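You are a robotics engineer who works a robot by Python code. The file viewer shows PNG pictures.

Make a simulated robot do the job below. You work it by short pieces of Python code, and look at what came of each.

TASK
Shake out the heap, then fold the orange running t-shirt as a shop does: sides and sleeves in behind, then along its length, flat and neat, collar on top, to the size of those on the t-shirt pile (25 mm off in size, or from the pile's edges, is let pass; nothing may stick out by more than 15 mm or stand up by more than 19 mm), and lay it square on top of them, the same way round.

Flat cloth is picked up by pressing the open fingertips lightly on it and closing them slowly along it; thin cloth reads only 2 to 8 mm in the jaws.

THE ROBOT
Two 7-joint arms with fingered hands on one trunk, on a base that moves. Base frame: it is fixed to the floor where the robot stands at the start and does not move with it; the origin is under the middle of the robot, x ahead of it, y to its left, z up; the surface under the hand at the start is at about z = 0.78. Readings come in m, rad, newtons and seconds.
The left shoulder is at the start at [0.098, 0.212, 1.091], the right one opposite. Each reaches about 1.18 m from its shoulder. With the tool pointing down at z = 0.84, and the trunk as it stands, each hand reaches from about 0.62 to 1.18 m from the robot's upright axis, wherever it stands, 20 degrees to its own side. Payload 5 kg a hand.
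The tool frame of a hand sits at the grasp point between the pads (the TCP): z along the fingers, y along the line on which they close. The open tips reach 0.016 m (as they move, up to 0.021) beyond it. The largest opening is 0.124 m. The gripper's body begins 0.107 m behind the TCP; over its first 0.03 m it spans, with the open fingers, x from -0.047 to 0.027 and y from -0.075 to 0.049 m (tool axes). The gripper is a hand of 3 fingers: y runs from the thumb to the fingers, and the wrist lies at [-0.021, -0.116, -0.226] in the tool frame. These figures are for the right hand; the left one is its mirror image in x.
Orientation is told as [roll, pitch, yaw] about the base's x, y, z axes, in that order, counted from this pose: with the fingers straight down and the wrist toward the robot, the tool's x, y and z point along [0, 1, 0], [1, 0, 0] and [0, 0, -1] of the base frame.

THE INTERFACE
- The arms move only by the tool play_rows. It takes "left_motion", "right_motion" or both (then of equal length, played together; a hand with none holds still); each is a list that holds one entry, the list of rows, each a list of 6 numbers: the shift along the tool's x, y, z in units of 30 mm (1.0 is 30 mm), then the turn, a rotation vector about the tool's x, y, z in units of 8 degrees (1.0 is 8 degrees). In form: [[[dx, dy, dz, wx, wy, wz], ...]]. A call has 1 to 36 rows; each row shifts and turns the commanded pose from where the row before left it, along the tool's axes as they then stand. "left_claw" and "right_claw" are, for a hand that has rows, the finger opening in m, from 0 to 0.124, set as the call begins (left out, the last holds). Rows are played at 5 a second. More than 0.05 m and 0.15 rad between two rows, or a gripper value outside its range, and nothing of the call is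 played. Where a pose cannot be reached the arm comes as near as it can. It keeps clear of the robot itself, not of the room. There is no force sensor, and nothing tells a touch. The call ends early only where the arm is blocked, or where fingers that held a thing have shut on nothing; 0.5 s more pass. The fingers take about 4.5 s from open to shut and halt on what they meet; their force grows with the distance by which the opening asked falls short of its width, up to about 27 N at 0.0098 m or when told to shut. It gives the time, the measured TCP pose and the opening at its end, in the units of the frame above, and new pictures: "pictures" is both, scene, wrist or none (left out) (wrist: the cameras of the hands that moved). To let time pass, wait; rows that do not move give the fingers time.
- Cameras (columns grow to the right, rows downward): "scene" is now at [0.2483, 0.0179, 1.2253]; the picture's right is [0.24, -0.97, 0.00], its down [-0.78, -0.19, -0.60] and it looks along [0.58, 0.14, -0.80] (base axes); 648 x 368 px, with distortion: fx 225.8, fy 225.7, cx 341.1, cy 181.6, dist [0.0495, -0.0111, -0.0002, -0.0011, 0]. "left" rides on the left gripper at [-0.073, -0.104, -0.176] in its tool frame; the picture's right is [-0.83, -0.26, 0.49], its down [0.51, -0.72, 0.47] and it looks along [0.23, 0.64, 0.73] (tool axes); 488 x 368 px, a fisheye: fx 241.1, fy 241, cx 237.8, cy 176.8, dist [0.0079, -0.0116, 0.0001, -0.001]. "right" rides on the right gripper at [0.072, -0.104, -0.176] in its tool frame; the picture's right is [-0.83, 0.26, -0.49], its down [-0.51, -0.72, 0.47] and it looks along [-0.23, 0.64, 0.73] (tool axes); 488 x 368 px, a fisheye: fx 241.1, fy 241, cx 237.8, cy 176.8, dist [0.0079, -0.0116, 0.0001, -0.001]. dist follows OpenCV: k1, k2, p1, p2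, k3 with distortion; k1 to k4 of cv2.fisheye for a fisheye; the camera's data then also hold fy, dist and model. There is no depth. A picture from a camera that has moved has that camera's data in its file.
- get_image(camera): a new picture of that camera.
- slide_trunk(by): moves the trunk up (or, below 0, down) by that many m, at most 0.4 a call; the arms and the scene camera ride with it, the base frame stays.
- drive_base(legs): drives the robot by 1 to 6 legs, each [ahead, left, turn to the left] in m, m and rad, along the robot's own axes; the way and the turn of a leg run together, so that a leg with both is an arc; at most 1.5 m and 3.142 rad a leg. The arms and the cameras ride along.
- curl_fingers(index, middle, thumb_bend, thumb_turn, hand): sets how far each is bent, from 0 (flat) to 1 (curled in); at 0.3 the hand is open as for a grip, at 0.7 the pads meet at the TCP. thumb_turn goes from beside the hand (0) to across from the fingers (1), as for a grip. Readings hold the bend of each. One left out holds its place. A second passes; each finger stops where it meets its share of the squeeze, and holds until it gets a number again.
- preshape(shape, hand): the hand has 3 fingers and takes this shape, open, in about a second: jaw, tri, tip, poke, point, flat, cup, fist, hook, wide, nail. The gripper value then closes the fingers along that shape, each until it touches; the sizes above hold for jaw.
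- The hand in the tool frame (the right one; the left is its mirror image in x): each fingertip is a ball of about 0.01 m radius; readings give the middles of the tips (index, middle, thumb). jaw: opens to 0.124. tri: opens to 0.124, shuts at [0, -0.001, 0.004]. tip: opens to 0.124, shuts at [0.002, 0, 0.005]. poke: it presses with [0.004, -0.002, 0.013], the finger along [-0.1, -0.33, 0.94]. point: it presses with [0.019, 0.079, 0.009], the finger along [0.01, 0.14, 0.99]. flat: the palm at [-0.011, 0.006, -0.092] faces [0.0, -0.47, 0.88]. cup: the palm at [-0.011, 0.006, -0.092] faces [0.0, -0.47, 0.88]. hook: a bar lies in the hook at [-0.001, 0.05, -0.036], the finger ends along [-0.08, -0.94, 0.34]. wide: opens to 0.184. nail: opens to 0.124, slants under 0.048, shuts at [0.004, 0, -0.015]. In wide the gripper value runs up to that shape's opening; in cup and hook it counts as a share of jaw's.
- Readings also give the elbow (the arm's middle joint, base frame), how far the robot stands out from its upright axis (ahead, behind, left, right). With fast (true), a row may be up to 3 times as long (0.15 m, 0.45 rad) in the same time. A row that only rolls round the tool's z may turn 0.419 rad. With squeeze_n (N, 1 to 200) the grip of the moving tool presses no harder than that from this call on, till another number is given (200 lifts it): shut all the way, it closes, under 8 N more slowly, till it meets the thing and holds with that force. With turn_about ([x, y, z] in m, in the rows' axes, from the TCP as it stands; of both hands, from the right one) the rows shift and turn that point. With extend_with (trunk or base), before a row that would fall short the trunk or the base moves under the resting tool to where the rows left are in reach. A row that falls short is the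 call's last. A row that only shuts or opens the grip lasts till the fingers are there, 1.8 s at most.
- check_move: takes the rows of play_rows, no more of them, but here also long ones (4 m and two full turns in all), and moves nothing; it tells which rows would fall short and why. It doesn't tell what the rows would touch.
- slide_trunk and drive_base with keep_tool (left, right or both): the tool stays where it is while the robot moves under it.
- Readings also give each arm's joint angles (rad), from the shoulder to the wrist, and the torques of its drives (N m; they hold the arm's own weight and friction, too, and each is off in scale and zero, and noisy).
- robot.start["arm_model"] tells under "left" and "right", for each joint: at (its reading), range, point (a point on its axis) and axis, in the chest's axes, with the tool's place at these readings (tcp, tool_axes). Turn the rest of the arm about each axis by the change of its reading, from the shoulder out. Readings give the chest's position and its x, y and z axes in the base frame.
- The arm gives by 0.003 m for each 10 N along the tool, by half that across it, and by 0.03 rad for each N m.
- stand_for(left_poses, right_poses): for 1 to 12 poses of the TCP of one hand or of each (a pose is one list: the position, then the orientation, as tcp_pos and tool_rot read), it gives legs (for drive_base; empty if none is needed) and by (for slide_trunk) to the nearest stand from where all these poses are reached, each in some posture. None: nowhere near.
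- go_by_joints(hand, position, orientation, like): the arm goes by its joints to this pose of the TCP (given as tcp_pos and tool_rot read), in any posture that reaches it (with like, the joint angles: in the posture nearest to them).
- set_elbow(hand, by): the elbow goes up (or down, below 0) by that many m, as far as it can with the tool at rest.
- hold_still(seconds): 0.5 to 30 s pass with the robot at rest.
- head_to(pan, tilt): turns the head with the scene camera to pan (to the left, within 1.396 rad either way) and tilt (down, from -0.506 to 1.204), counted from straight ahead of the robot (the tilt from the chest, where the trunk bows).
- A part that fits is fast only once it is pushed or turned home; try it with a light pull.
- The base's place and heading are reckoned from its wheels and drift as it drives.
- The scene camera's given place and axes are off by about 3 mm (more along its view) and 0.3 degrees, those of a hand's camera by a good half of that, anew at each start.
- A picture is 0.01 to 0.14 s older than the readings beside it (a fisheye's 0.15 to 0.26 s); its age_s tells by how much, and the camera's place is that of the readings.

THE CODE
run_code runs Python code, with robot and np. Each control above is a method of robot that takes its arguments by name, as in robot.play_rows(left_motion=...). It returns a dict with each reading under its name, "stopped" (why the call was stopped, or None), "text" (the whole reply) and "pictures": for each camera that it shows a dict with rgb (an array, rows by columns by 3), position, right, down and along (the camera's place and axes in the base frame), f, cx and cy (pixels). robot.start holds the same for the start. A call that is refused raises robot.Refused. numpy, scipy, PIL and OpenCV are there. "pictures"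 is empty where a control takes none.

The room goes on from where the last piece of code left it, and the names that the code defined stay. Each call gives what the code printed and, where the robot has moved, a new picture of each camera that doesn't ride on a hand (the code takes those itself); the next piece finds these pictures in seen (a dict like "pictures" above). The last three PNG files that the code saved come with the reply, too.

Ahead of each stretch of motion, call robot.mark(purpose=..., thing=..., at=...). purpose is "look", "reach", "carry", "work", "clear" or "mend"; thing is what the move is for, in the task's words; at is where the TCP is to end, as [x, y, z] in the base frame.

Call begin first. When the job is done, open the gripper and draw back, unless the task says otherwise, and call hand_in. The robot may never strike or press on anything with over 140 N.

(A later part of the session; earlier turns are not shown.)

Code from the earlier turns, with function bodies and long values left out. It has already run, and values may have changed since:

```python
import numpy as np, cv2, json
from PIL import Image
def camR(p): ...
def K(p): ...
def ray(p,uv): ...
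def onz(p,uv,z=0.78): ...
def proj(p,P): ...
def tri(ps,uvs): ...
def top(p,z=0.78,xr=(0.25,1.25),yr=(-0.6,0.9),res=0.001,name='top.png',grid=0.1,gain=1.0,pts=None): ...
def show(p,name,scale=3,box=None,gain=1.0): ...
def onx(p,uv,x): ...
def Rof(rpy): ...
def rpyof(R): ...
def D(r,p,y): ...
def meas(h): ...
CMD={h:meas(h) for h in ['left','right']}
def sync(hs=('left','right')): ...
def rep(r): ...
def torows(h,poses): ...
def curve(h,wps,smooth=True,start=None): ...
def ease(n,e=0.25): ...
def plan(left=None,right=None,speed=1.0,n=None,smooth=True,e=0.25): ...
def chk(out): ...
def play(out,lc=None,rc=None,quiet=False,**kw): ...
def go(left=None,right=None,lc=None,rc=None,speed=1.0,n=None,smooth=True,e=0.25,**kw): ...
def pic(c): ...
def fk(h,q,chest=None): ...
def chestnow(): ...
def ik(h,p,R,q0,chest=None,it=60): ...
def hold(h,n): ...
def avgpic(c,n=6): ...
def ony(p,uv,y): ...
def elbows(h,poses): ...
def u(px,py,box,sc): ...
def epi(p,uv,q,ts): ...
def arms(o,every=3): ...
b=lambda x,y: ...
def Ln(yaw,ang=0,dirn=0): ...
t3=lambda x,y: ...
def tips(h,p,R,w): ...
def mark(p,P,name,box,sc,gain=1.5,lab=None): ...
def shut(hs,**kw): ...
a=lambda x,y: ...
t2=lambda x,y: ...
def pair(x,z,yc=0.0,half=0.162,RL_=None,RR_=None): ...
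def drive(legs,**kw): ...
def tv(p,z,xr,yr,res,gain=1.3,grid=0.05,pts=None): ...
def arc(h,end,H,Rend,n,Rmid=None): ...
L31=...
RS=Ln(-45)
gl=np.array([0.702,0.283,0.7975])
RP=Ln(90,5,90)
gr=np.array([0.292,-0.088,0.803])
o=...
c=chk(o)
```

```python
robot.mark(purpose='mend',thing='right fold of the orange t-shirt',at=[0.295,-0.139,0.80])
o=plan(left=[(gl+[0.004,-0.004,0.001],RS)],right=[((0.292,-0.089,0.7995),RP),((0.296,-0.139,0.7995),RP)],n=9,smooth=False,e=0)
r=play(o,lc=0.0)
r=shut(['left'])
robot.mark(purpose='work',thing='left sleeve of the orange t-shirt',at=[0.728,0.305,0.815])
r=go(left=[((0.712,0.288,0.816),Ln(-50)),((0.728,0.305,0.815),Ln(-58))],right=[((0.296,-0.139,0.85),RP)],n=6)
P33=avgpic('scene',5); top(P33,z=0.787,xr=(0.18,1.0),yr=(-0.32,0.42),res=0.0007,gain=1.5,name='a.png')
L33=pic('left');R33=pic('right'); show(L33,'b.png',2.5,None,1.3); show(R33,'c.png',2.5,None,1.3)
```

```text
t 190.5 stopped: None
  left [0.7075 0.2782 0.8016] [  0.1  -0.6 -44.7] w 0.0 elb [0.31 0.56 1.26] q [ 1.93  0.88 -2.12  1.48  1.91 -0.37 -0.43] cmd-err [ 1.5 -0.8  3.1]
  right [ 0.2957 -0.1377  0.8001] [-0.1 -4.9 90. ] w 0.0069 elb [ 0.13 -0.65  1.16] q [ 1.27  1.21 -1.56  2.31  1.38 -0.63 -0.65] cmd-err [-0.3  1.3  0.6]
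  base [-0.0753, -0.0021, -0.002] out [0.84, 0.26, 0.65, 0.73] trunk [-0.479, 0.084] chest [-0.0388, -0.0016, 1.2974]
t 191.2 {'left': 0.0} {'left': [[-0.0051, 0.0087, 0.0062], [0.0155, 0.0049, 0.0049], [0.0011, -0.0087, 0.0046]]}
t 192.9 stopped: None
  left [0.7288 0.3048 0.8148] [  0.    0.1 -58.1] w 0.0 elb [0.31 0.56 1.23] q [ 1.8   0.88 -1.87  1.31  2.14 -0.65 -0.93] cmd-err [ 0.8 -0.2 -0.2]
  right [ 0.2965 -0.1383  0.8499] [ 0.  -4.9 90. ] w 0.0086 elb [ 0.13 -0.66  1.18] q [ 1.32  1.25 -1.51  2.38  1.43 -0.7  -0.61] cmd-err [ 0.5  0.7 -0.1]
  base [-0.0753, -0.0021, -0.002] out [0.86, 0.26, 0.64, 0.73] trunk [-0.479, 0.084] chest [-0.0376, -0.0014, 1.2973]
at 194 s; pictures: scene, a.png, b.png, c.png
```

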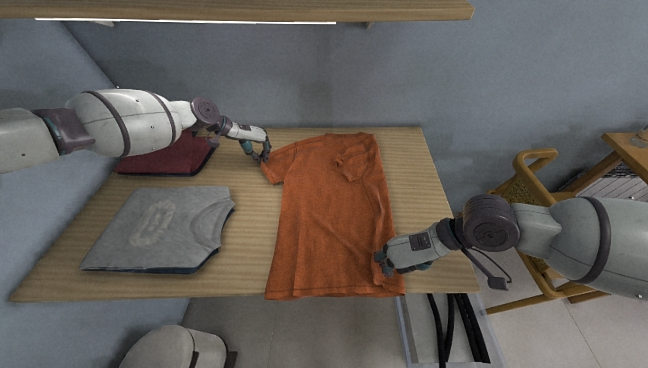

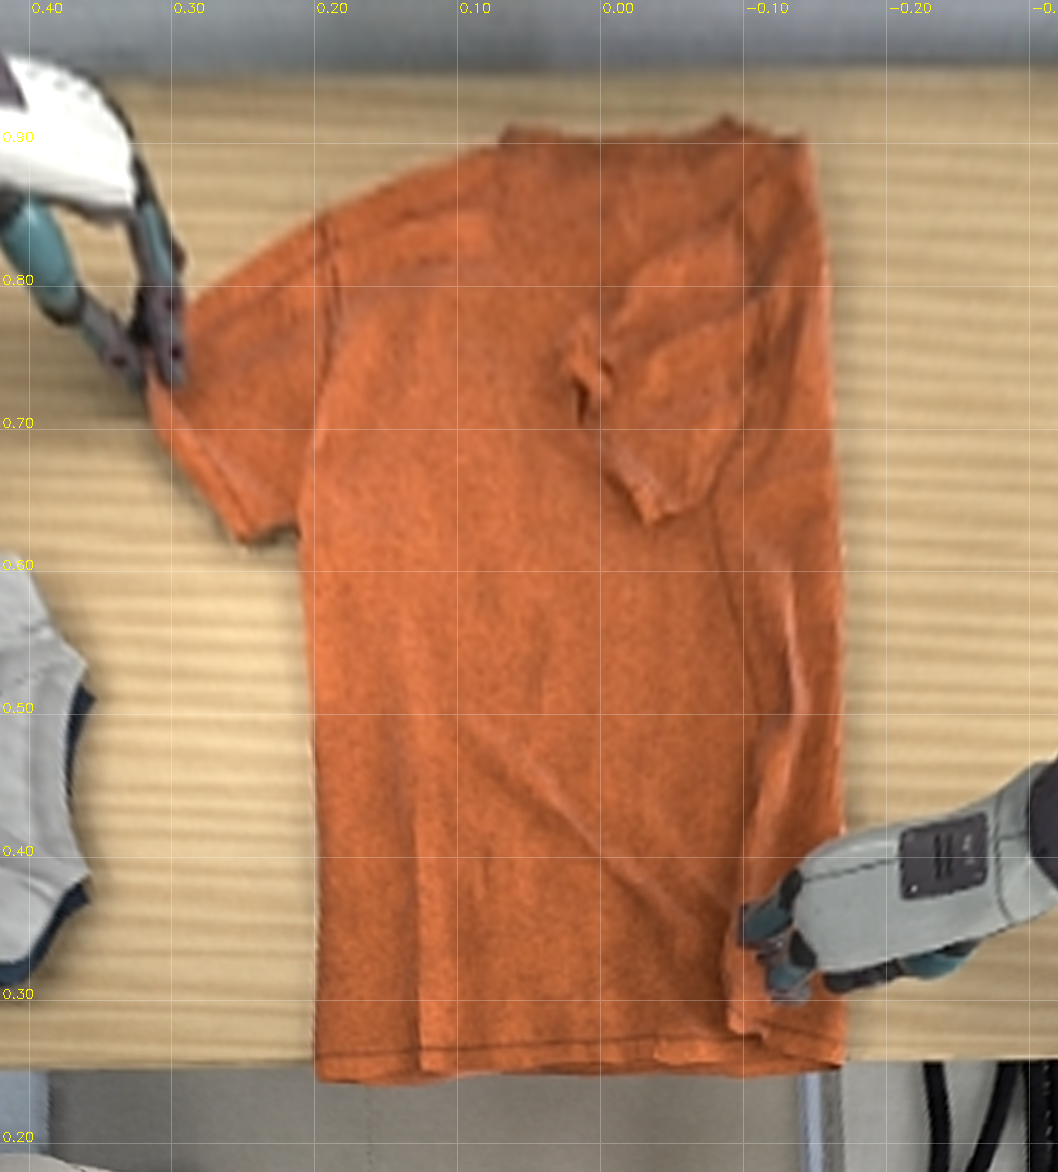

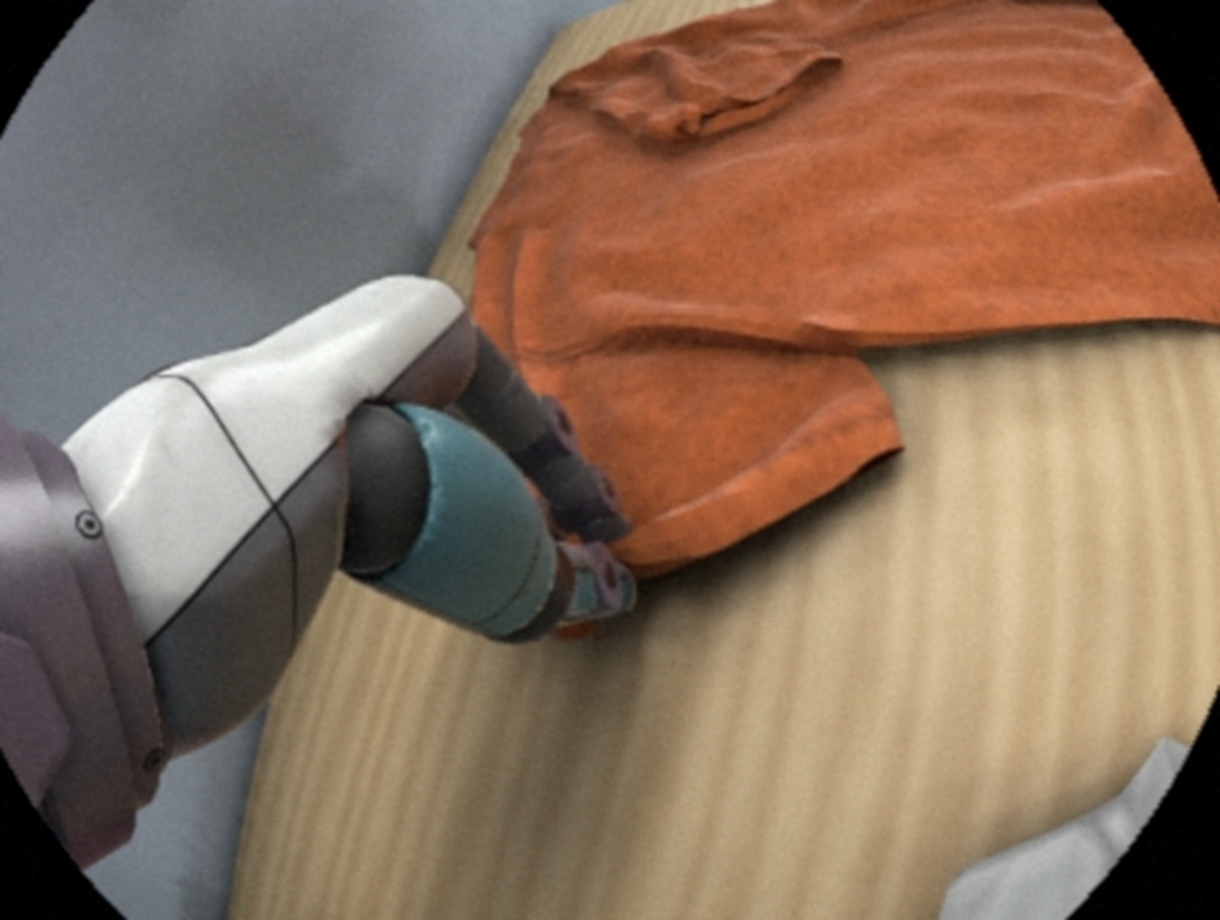

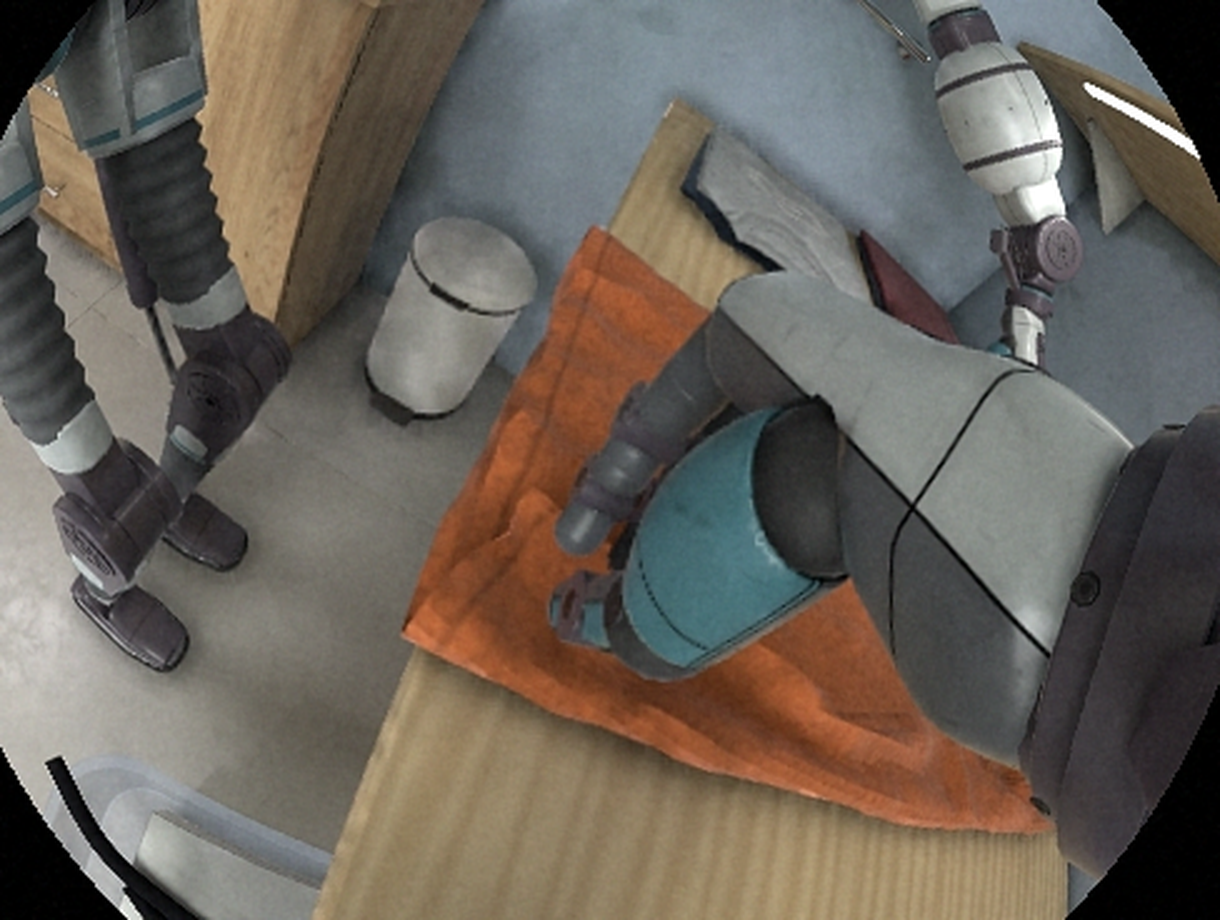

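```python
RP=Ln(88); gr=np.array([0.296,0.190,0.797])
o=plan(right=[((0.296,0.03,0.87),RP),((0.296,0.18,0.84),RP),(gr+[0,0,0.015],RP)],speed=0.8)
c=chk(o); arms(o,4)
if 'every row' in c['text']:
    robot.mark(purpose='reach',thing='left hem corner of the orange t-shirt',at=list(map(float,gr)))
    r=play(o,rc=0.042,quiet=True)
    r=go(right=[(gr,RP)],n=3)
    R34=pic('right'); show(R34,'a.png',4.5,(110,110,350,330),1.4)
    o=plan(right=[(gr+[0,-0.012,0],RP)],n=5,e=0); r=play(o,rc=0.0,quiet=True)
    r=shut(['right']); rep(r)
    R34=pic('right'); show(R34,'b.png',4.5,(110,110,350,330),1.4)
```

```text
CHECK 13 rows: every row is in reach
right fingertips at the last pose, as now bent (base frame): [[0.289, 0.205, 0.807], [0.313, 0.205, 0.808], [0.296, 0.177, 0.809]]
 0 | l tcp[0.73 0.3  0.82] wr[0.68 0.41 1.04] el[0.31 0.56 1.23] e0.000 | r tcp[ 0.3  -0.13  0.85] wr[ 0.32 -0.26  1.07] el[ 0.14 -0.65  1.17] e0.000 gap 0.61
 4 | l tcp[0.73 0.3  0.82] wr[0.68 0.41 1.04] el[0.31 0.56 1.23] e0.000 | r tcp[ 0.3  -0.01  0.87] wr[ 0.31 -0.13  1.09] el[ 0.25 -0.57  1.11] e0.000 gap 0.54
 8 | l tcp[0.73 0.3  0.82] wr[0.68 0.41 1.04] el[0.31 0.56 1.23] e0.000 | r tcp[0.3  0.13 0.86] wr[0.31 0.01 1.09] el[ 0.33 -0.43  1.04] e0.000 gap 0.45
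12 | l tcp[0.73 0.3  0.82] wr[0.68 0.41 1.04] el[0.31 0.56 1.23] e0.000 | r tcp[0.3  0.19 0.81] wr[0.31 0.07 1.04] el[ 0.34 -0.37  1.01] e0.000 gap 0.42
t 200.5 stopped: None
  left [0.7286 0.3047 0.815 ] [  0.    0.1 -58. ] w 0.0 elb [0.31 0.56 1.23] q [ 1.81  0.87 -1.89  1.31  2.15 -0.64 -0.94] cmd-err [ 0.6 -0.3  0. ]
  right [0.2963 0.1915 0.7978] [ 0.  -0.2 87.8] w 0.0421 elb [ 0.33 -0.37  1.  ] q [ 1.29  0.4  -1.57  2.12  0.8  -1.02  0.18] cmd-err [0.3 1.5 0.8]
  base [-0.0753, -0.0021, -0.002] out [0.86, 0.26, 0.64, 0.44] trunk [-0.479, 0.084] chest [-0.0378, -0.0016, 1.2967]
t 203.1 {'right': 0.0} {'right': [[0.0092, 0.0056, 0.0058], [-0.0168, 0.0048, 0.0065], [-0.0011, -0.0119, 0.0047]]}
t 203.1 stopped: None
  left [0.7284 0.3047 0.8148] [  0.    0.1 -58. ] w 0.0 elb [0.31 0.56 1.23] q [ 1.81  0.87 -1.89  1.31  2.15 -0.64 -0.94] cmd-err [ 0.4 -0.3 -0.2]
  right [0.2964 0.1795 0.7989] [ 0.1 -0.1 87.8] w 0.0 elb [ 0.33 -0.38  1.01] q [ 1.29  0.43 -1.57  2.14  0.8  -1.02  0.17] cmd-err [0.4 1.5 1.9]
  base [-0.0753, -0.0021, -0.002] out [0.86, 0.26, 0.64, 0.45] trunk [-0.479, 0.084] chest [-0.0379, -0.0015, 1.2967]
at 203 s; pictures: scene, a.png, b.png
```

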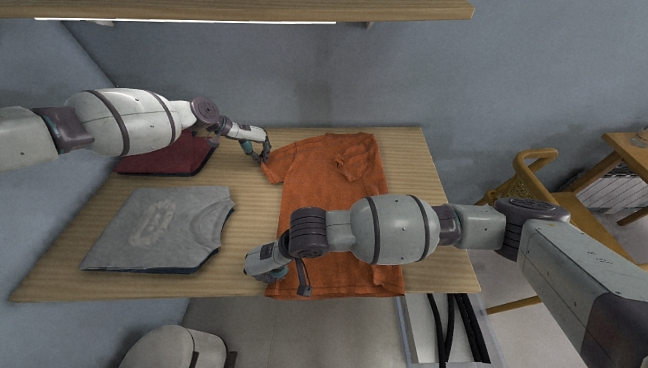

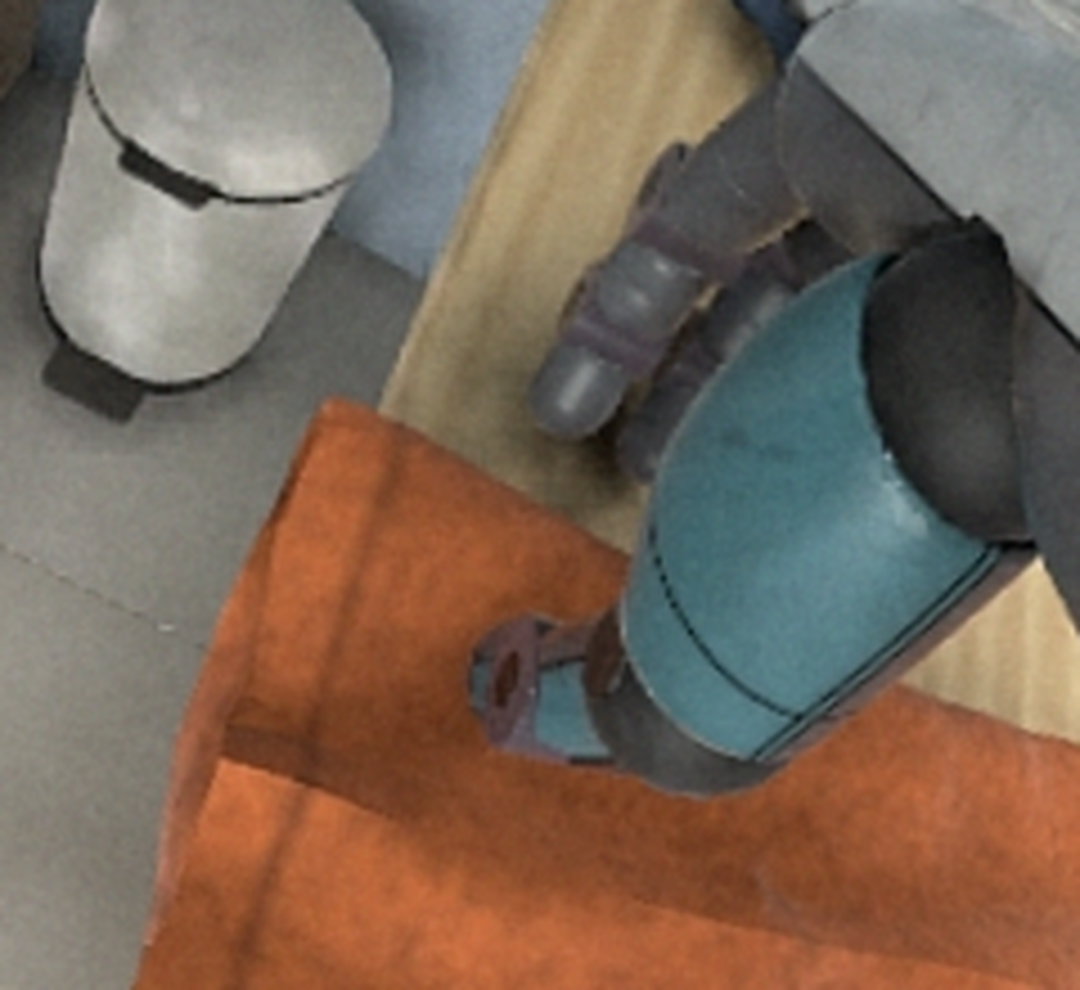

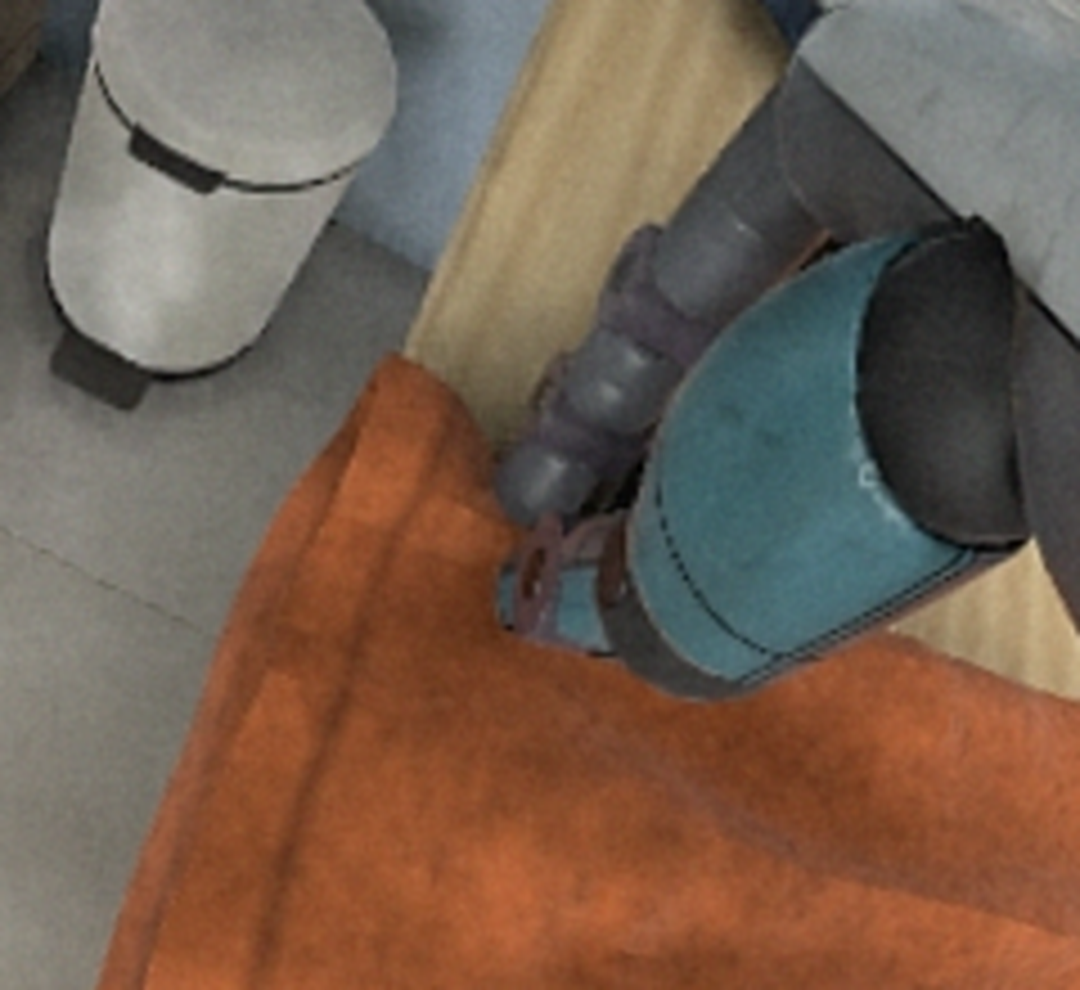

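```python
oF={'right':arc('right',(0.298,0.036,0.808),0.052,Ln(88,18,90),22),'left':arc('left',(0.738,-0.070,0.816),0.13,Ln(-108,10,40),22)}
c=chk(oF); arms(oF,5)
if 'every row' in c['text']:
    robot.mark(purpose='work',thing='left side and sleeve of the orange t-shirt',at=[0.738,-0.07,0.816])
    r=play({h:oF[h][:6] for h in oF})
    R35=pic('right'); show(R35,'b.png',4.5,(110,110,350,330),1.4); print(r['right_fingertips'])
```

```text
CHECK 22 rows: every row is in reach
left fingertips at the last pose, as now bent (base frame): [[0.728, -0.075, 0.808], [0.752, -0.078, 0.812], [0.741, -0.061, 0.812]]
right fingertips at the last pose, as now bent (base frame): [[0.288, 0.042, 0.804], [0.314, 0.038, 0.805], [0.3, 0.035, 0.804]]
 0 | l tcp[0.73 0.3  0.82] wr[0.69 0.41 1.05] el[0.31 0.56 1.23] e0.000 | r tcp[0.3  0.18 0.8 ] wr[0.31 0.06 1.02] el[ 0.33 -0.38  1.01] e0.000 gap 0.44
 5 | l tcp[0.73 0.25 0.91] wr[0.71 0.36 1.14] el[0.33 0.54 1.27] e0.000 | r tcp[0.3  0.16 0.83] wr[0.31 0.02 1.05] el[ 0.32 -0.42  1.02] e0.000 gap 0.45
10 | l tcp[0.73 0.12 0.95] wr[0.73 0.22 1.18] el[0.38 0.47 1.29] e0.000 | r tcp[0.3  0.11 0.85] wr[ 0.31 -0.04  1.06] el[ 0.29 -0.49  1.05] e0.000 gap 0.43
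15 | l tcp[ 0.74 -0.02  0.9 ] wr[0.75 0.07 1.14] el[0.44 0.36 1.26] e0.000 | r tcp[0.3  0.05 0.84] wr[ 0.32 -0.11  1.03] el[ 0.25 -0.55  1.07] e0.000 gap 0.43
20 | l tcp[ 0.74 -0.07  0.82] wr[0.76 0.01 1.06] el[0.45 0.29 1.21] e0.000 | r tcp[0.3  0.04 0.81] wr[ 0.32 -0.14  0.99] el[ 0.22 -0.57  1.08] e0.000 gap 0.43
21 | l tcp[ 0.74 -0.07  0.82] wr[0.76 0.01 1.06] el[0.45 0.28 1.2 ] e0.000 | r tcp[0.3  0.04 0.81] wr[ 0.32 -0.14  0.99] el[ 0.22 -0.57  1.08] e0.000 gap 0.43
t 207.9 stopped: None
  left [0.7305 0.2525 0.9055] [  2.    1.5 -70. ] w 0.0 elb [0.33 0.54 1.27] q [ 1.94  0.84 -1.88  1.38  2.12 -0.8  -0.97] cmd-err [ 1.1  0.8 -0.4]
  right [0.2966 0.1594 0.8352] [ 0.1 -4.3 87.9] w 0.0 elb [ 0.32 -0.42  1.02] q [ 1.3   0.51 -1.53  2.22  0.84 -0.97  0.15] cmd-err [0.3 1.6 0.3]
  base [-0.0753, -0.002, -0.002] out [0.85, 0.26, 0.63, 0.49] trunk [-0.479, 0.084] chest [-0.0373, -0.0005, 1.2964]
[[0.0092, 0.0069, 0.0055], [-0.0166, 0.0034, 0.0031], [-0.0014, -0.0051, 0.0027]]
at 208 s; pictures: scene, b.png
```

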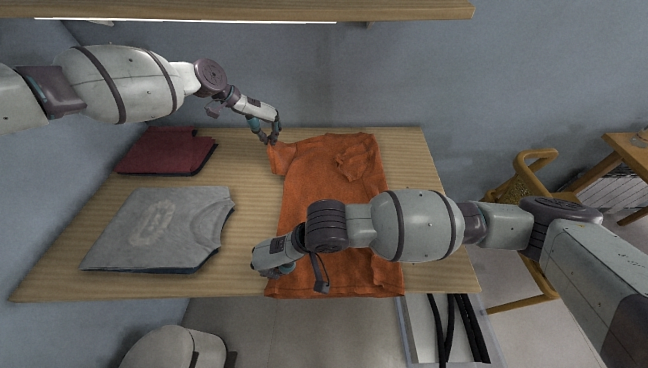

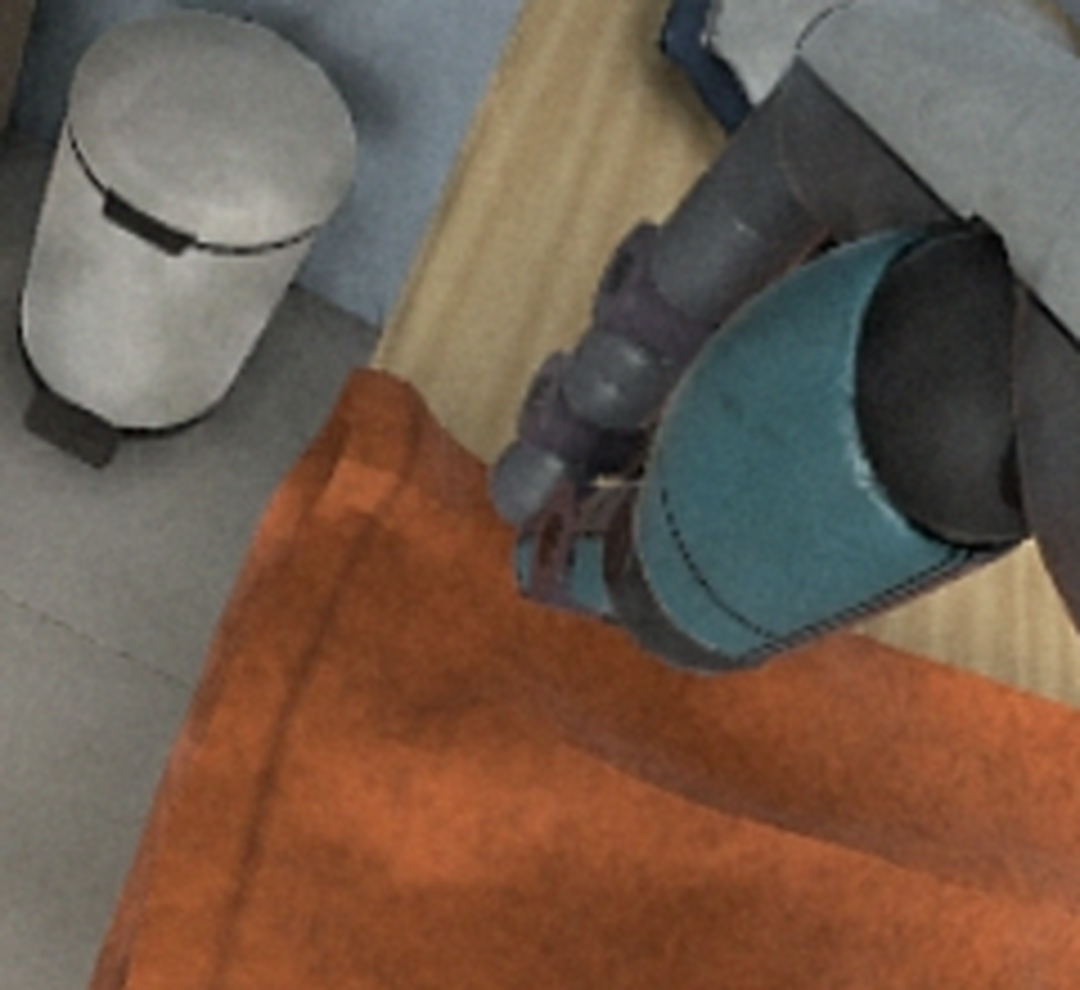

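```python
R35=avgpic('right',3);P35=avgpic('scene',3)
Image.fromarray(np.hstack([tv(p,0.785,(0.2,0.6),(0.03,0.28),0.0004,1.4) for p in (R35,P35)])).save('a.png')
```

```text
at 211 s; pictures: a.png
```

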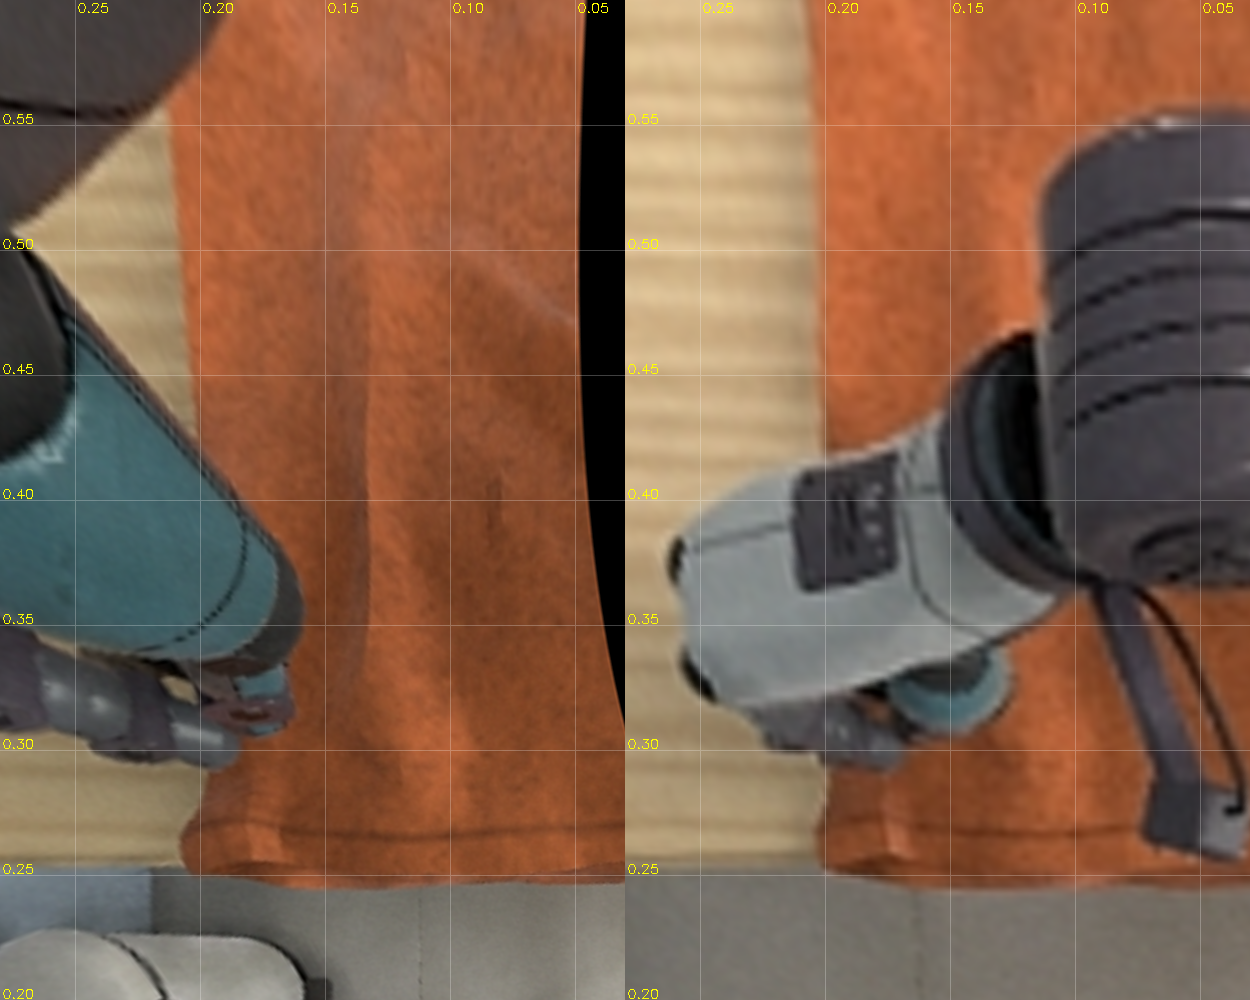

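```python
RP=Ln(88,2,-90); gr=np.array([0.294,0.180,0.7935])
robot.mark(purpose='mend',thing='left hem corner of the orange t-shirt',at=list(map(float,gr)))
r=go(right=[(gr+[0,0,0.022],RP)],rc=0.056,n=9,quiet=True)
r=go(right=[(gr,RP)],n=3); print(r['right_fingertips'])
o=plan(right=[(gr+[0,-0.010,0],RP)],n=6,e=0); r=play(o,rc=0.0,quiet=True)
r=shut(['right']); rep(r)
R36=pic('right'); show(R36,'a.png',4.5,(110,110,350,330),1.4)
r=go(right=[((0.295,0.156,0.83),Ln(88,4,90))],n=4); print(r['right_fingertips'])
R36=pic('right'); show(R36,'b.png',4.5,(110,110,350,330),1.4)
```

```text
t 214.1 stopped: None
  left [0.7298 0.2516 0.9059] [  2.    1.5 -70.1] w 0.0 elb [0.33 0.54 1.27] q [ 1.94  0.84 -1.88  1.38  2.12 -0.8  -0.97] cmd-err [ 0.4 -0.1 -0. ]
  right [0.2942 0.1816 0.7973] [-0.1  1.5 87.8] w 0.0555 elb [ 0.34 -0.37  1.01] q [ 1.29  0.41 -1.57  2.13  0.8  -1.05  0.18] cmd-err [0.2 1.6 3.8]
  base [-0.0754, -0.0021, -0.002] out [0.85, 0.26, 0.63, 0.44] trunk [-0.479, 0.084] chest [-0.0381, -0.0018, 1.2963]
[[0.0075, 0.0374, 0.0051], [-0.0156, 0.0374, 0.0045], [-0.0001, -0.0385, 0.0041]]
t 216.5 {'right': 0.001} {'right': [[0.0074, 0.0089, 0.007], [-0.0159, 0.0042, 0.0055], [-0.0003, -0.0187, 0.0037]]}
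t 216.5 stopped: None
  left [0.7295 0.2515 0.906 ] [  2.    1.5 -70.1] w 0.0 elb [0.33 0.54 1.27] q [ 1.94  0.84 -1.88  1.38  2.12 -0.8  -0.97] cmd-err [ 0.1 -0.2  0.1]
  right [0.294  0.1724 0.7978] [ 0.   1.6 87.8] w 0.001 elb [ 0.33 -0.38  1.01] q [ 1.29  0.43 -1.57  2.14  0.8  -1.05  0.17] cmd-err [0.  2.4 4.3]
  base [-0.0753, -0.002, -0.002] out [0.85, 0.26, 0.63, 0.45] trunk [-0.479, 0.084] chest [-0.0379, -0.0015, 1.2962]
t 218.2 stopped: None
  left [0.7299 0.2515 0.906 ] [  2.    1.5 -70.1] w 0.0 elb [0.33 0.54 1.27] q [ 1.94  0.84 -1.88  1.38  2.12 -0.8  -0.97] cmd-err [ 0.5 -0.2  0.1]
  right [0.2955 0.1569 0.8308] [ 0.  -3.8 87.8] w 0.0 elb [ 0.32 -0.42  1.02] q [ 1.3   0.51 -1.54  2.22  0.83 -0.97  0.16] cmd-err [0.5 0.9 0.8]
  base [-0.0753, -0.0021, -0.002] out [0.85, 0.26, 0.63, 0.49] trunk [-0.479, 0.084] chest [-0.0376, -0.0014, 1.2967]
[[0.009, 0.0028, 0.0048], [-0.0147, 0.0012, 0.004], [0.0, -0.0138, 0.0031]]
at 218 s; pictures: scene, a.png, b.png
```

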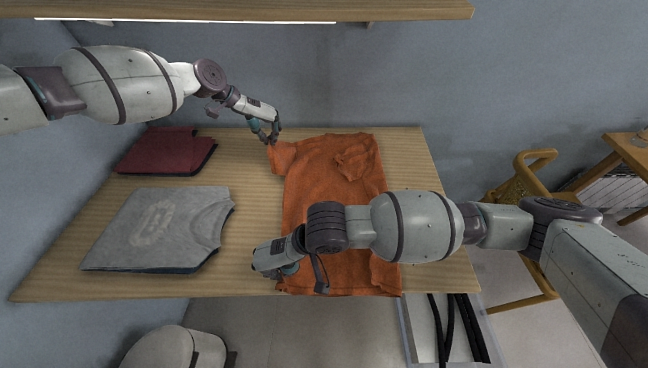

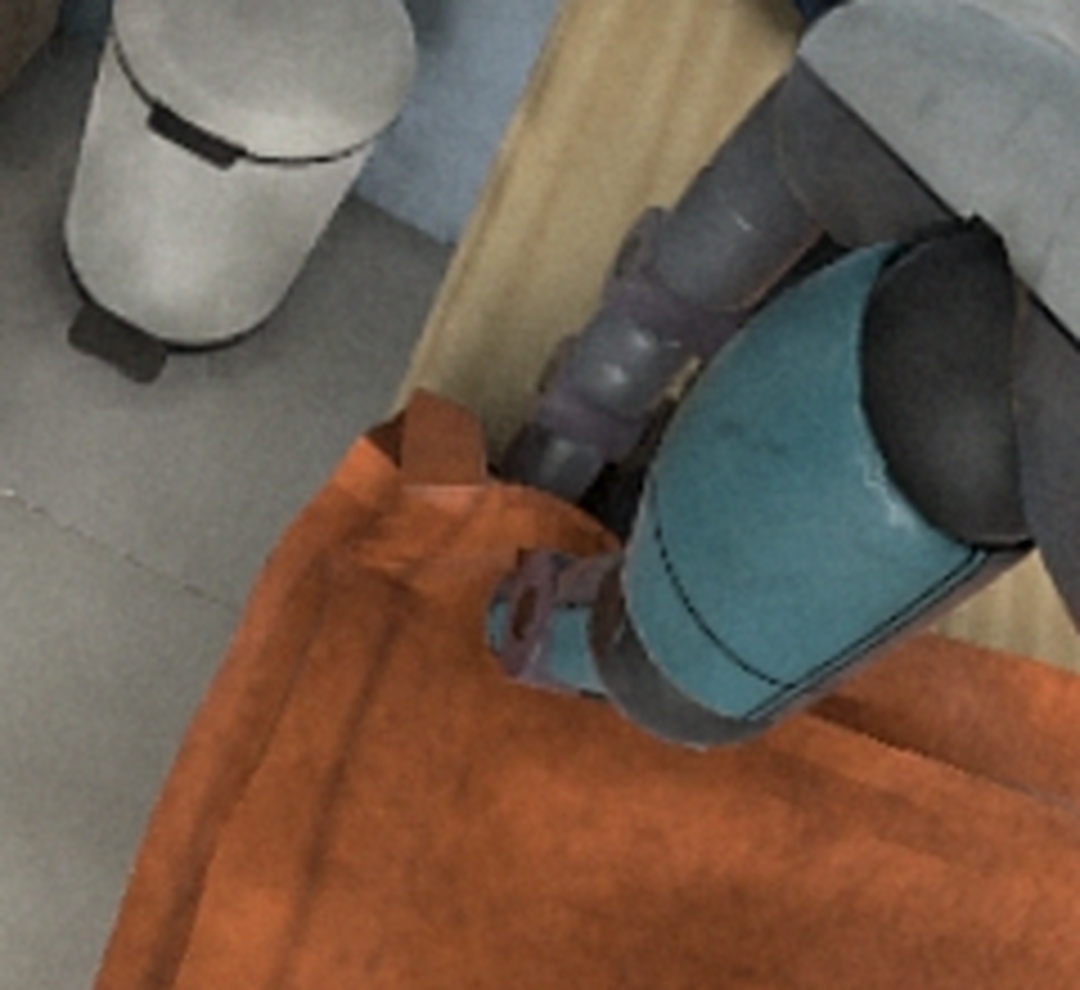

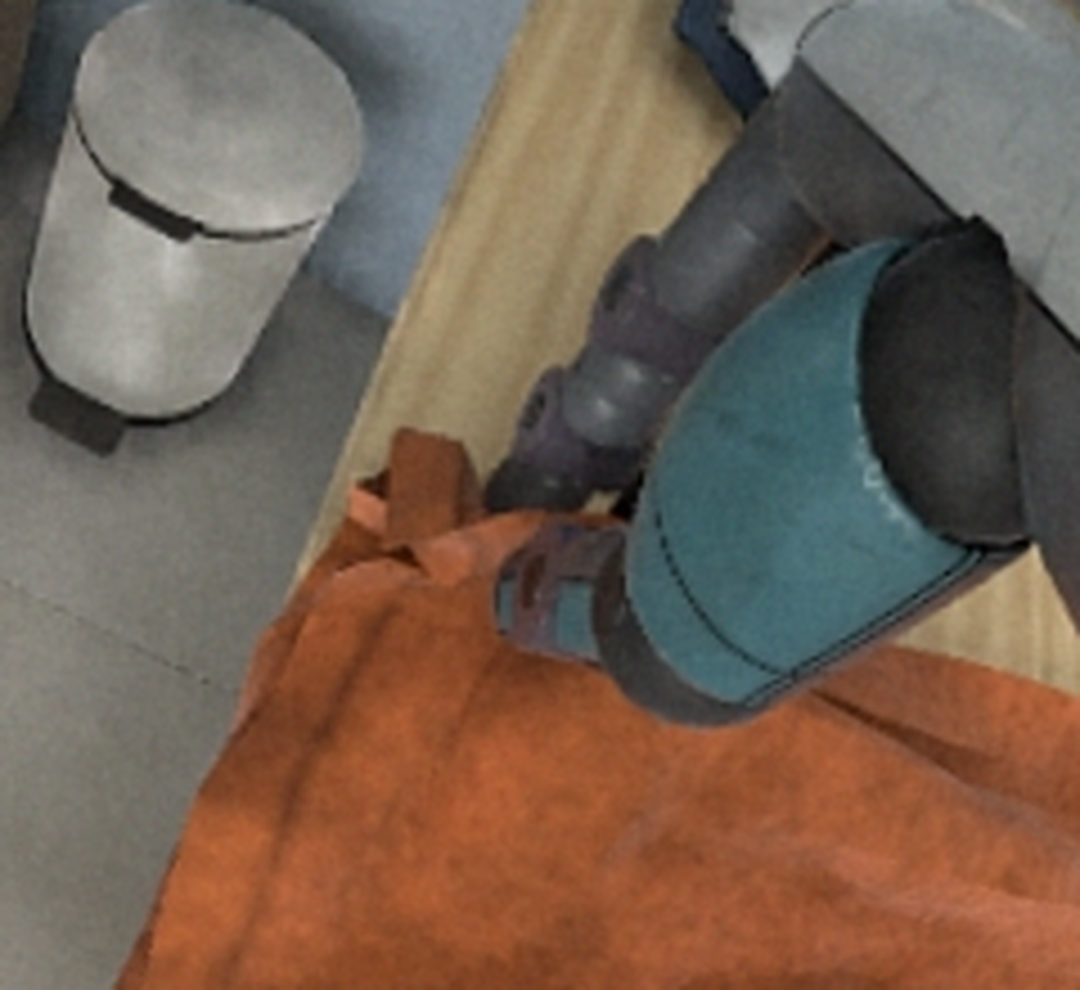

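```python
import inspect
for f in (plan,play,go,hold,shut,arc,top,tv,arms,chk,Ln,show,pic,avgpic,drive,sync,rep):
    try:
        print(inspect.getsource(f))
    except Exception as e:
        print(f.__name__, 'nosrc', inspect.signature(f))
print(type(oF), {h:len(oF[h]) for h in oF})
print(CMD)
o={h:oF[h][6:] for h in oF}
print(chk(o)['text'][:600])
p=pic('scene'); show(p,'s.png',2)
```

```text
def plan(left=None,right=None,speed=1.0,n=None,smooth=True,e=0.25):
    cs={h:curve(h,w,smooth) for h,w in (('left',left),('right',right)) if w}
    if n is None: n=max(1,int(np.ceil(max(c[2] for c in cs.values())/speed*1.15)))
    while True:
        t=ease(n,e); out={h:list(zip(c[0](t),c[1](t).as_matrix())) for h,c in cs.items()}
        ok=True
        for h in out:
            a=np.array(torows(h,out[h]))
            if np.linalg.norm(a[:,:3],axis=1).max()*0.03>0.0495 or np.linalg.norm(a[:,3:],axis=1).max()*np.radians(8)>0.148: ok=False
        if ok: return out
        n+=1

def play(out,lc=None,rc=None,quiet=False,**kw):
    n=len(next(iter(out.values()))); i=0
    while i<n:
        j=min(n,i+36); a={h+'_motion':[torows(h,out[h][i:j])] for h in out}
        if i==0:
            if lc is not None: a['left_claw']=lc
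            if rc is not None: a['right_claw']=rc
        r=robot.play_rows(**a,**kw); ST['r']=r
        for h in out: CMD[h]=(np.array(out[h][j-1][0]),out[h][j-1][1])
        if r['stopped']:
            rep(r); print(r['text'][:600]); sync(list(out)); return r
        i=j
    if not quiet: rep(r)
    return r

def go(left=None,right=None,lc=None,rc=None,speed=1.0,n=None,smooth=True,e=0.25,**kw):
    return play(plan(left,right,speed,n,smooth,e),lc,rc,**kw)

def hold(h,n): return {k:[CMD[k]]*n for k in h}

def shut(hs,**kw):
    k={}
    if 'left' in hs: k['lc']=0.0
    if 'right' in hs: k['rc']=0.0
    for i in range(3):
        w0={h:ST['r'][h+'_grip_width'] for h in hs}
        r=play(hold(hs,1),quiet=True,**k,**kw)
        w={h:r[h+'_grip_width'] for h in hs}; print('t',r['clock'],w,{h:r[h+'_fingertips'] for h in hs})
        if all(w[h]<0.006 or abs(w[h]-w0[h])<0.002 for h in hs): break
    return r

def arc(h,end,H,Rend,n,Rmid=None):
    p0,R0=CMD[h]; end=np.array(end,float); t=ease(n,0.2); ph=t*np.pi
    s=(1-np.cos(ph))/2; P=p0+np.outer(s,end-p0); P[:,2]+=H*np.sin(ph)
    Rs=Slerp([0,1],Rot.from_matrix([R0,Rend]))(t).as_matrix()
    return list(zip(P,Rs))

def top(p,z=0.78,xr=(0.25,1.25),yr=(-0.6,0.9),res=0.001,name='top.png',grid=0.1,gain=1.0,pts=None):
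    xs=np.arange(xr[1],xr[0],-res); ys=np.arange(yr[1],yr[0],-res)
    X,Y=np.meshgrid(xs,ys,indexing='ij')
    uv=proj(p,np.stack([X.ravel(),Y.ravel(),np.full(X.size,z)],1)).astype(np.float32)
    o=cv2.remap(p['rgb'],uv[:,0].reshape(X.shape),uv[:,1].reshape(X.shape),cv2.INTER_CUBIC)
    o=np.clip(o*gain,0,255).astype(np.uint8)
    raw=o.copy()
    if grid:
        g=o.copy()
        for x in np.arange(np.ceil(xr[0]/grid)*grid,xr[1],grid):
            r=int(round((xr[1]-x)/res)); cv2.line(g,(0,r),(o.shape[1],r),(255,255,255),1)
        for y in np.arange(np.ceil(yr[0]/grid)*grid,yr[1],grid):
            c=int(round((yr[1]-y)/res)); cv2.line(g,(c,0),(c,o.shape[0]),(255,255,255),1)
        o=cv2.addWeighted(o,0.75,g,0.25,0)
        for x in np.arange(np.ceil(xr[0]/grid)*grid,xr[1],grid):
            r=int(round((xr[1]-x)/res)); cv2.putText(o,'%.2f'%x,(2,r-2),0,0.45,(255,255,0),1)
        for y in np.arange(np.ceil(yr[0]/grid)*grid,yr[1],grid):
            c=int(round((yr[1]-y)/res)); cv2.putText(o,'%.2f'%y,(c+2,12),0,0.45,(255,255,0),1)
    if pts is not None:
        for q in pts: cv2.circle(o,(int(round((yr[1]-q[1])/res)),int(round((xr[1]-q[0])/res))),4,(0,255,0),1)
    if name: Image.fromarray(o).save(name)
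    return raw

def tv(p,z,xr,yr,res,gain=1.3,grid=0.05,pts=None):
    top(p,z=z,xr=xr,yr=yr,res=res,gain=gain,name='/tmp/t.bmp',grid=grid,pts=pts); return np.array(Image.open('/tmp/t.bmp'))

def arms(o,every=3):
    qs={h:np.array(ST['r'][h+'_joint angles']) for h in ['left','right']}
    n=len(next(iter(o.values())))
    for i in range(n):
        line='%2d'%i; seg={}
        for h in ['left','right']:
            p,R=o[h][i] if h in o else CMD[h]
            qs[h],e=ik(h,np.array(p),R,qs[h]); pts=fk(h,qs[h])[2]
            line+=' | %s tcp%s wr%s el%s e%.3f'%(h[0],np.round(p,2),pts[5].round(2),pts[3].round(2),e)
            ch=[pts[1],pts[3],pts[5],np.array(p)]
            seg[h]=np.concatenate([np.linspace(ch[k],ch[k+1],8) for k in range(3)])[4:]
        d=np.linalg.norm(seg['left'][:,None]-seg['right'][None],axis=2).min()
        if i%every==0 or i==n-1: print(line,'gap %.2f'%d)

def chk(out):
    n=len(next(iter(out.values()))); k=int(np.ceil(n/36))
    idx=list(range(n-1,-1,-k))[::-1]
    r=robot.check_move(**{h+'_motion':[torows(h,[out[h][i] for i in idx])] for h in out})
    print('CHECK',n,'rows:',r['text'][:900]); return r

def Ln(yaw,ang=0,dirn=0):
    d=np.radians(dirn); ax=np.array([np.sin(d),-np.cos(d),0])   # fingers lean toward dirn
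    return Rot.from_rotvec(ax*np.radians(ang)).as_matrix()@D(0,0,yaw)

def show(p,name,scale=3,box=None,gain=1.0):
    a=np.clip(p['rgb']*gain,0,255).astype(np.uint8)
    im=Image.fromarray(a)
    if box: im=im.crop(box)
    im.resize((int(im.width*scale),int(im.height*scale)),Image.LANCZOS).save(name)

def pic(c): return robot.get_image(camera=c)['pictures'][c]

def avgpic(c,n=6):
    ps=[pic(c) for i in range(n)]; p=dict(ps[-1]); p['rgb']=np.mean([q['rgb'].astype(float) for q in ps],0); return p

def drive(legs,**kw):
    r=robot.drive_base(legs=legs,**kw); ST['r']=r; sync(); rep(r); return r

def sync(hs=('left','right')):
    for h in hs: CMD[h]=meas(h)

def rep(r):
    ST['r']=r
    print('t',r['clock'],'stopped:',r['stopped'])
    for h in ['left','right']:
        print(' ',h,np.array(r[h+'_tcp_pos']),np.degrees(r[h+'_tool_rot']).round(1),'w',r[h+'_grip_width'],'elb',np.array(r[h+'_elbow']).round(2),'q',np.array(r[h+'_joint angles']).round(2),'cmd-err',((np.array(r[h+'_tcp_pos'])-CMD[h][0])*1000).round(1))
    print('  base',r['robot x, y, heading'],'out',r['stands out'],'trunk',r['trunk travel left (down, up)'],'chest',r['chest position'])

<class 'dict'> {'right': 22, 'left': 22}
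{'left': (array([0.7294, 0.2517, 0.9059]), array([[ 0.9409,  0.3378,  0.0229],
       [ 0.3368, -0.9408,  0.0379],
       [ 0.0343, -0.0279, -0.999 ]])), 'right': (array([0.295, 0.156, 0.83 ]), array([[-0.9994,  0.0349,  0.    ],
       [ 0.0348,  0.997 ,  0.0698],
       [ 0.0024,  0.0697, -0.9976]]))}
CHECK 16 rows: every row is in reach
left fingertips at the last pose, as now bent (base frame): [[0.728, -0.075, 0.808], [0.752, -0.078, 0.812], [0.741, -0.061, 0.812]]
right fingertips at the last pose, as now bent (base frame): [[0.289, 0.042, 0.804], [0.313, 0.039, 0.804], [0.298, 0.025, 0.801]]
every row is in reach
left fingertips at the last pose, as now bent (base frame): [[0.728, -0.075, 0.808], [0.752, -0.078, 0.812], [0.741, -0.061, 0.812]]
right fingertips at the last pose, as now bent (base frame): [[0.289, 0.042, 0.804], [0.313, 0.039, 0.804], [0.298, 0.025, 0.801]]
at 220 s; pictures: scene, s.png
```

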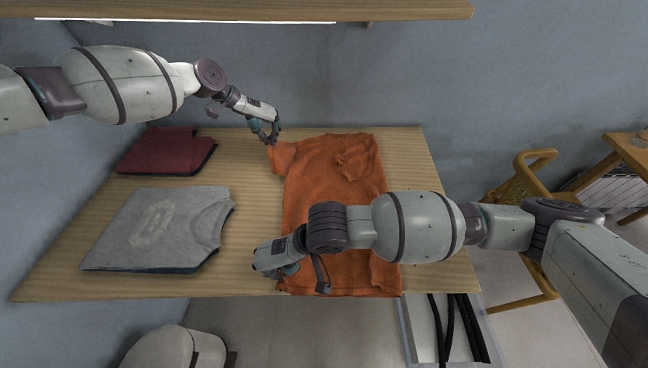

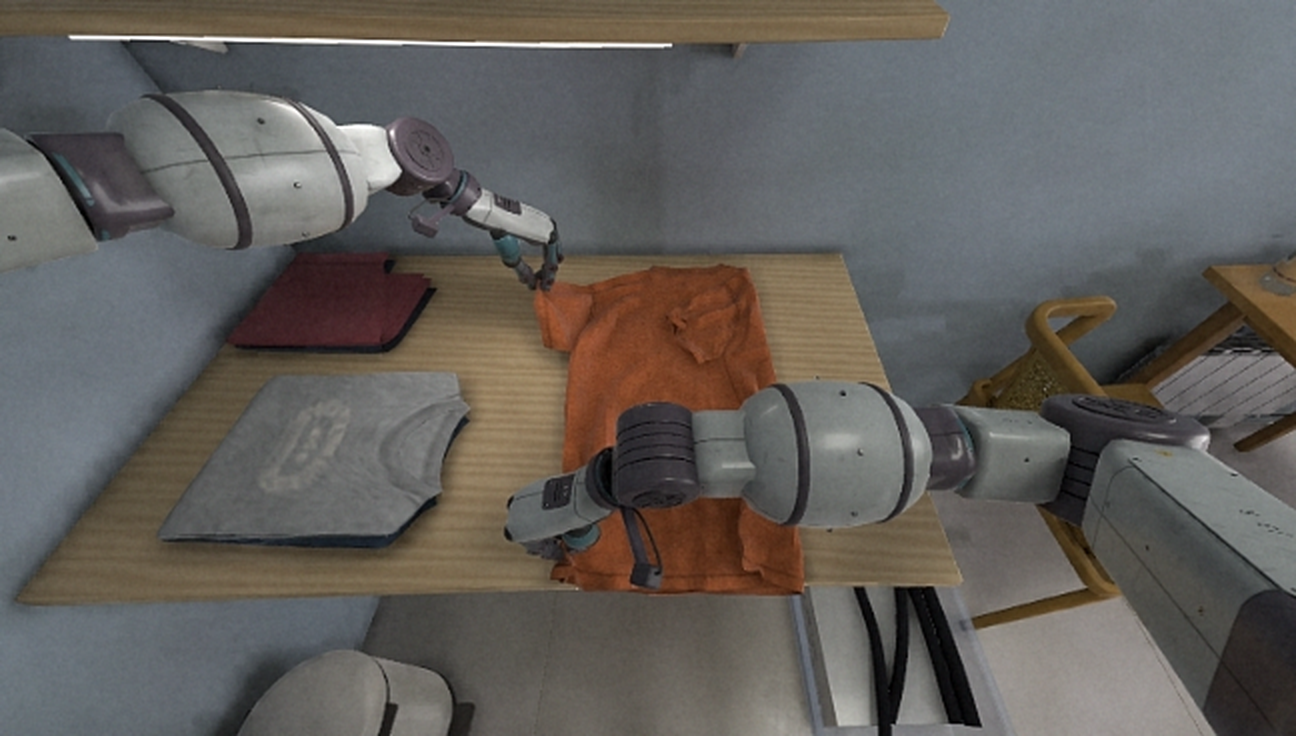

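```python
for h in oF:
    print(h,[np.round(oF[h][i][0],3).tolist() for i in range(4,22)])
pl=pic('left'); pr=pic('right'); show(pl,'l.png',2); show(pr,'r.png',2)
top(p,z=0.785,xr=(0.2,1.0),yr=(-0.35,0.45),res=0.001,gain=1.3)
```

```text
right [[0.296, 0.165, 0.828], [0.296, 0.158, 0.835], [0.296, 0.149, 0.841], [0.297, 0.139, 0.846], [0.297, 0.129, 0.85], [0.297, 0.118, 0.853], [0.297, 0.106, 0.855], [0.297, 0.095, 0.855], [0.297, 0.084, 0.853], [0.297, 0.073, 0.851], [0.298, 0.063, 0.847], [0.298, 0.055, 0.842], [0.298, 0.048, 0.836], [0.298, 0.042, 0.829], [0.298, 0.038, 0.821], [0.298, 0.037, 0.815], [0.298, 0.036, 0.811], [0.298, 0.036, 0.808]]
left [[0.729, 0.271, 0.89], [0.729, 0.252, 0.906], [0.73, 0.229, 0.92], [0.731, 0.203, 0.931], [0.731, 0.175, 0.939], [0.732, 0.145, 0.944], [0.733, 0.115, 0.945], [0.734, 0.085, 0.944], [0.735, 0.056, 0.938], [0.735, 0.028, 0.93], [0.736, 0.002, 0.918], [0.737, -0.02, 0.904], [0.737, -0.039, 0.888], [0.738, -0.053, 0.869], [0.738, -0.064, 0.85], [0.738, -0.068, 0.834], [0.738, -0.07, 0.823], [0.738, -0.07, 0.816]]
at 220 s; pictures: l.png, r.png, top.png
```

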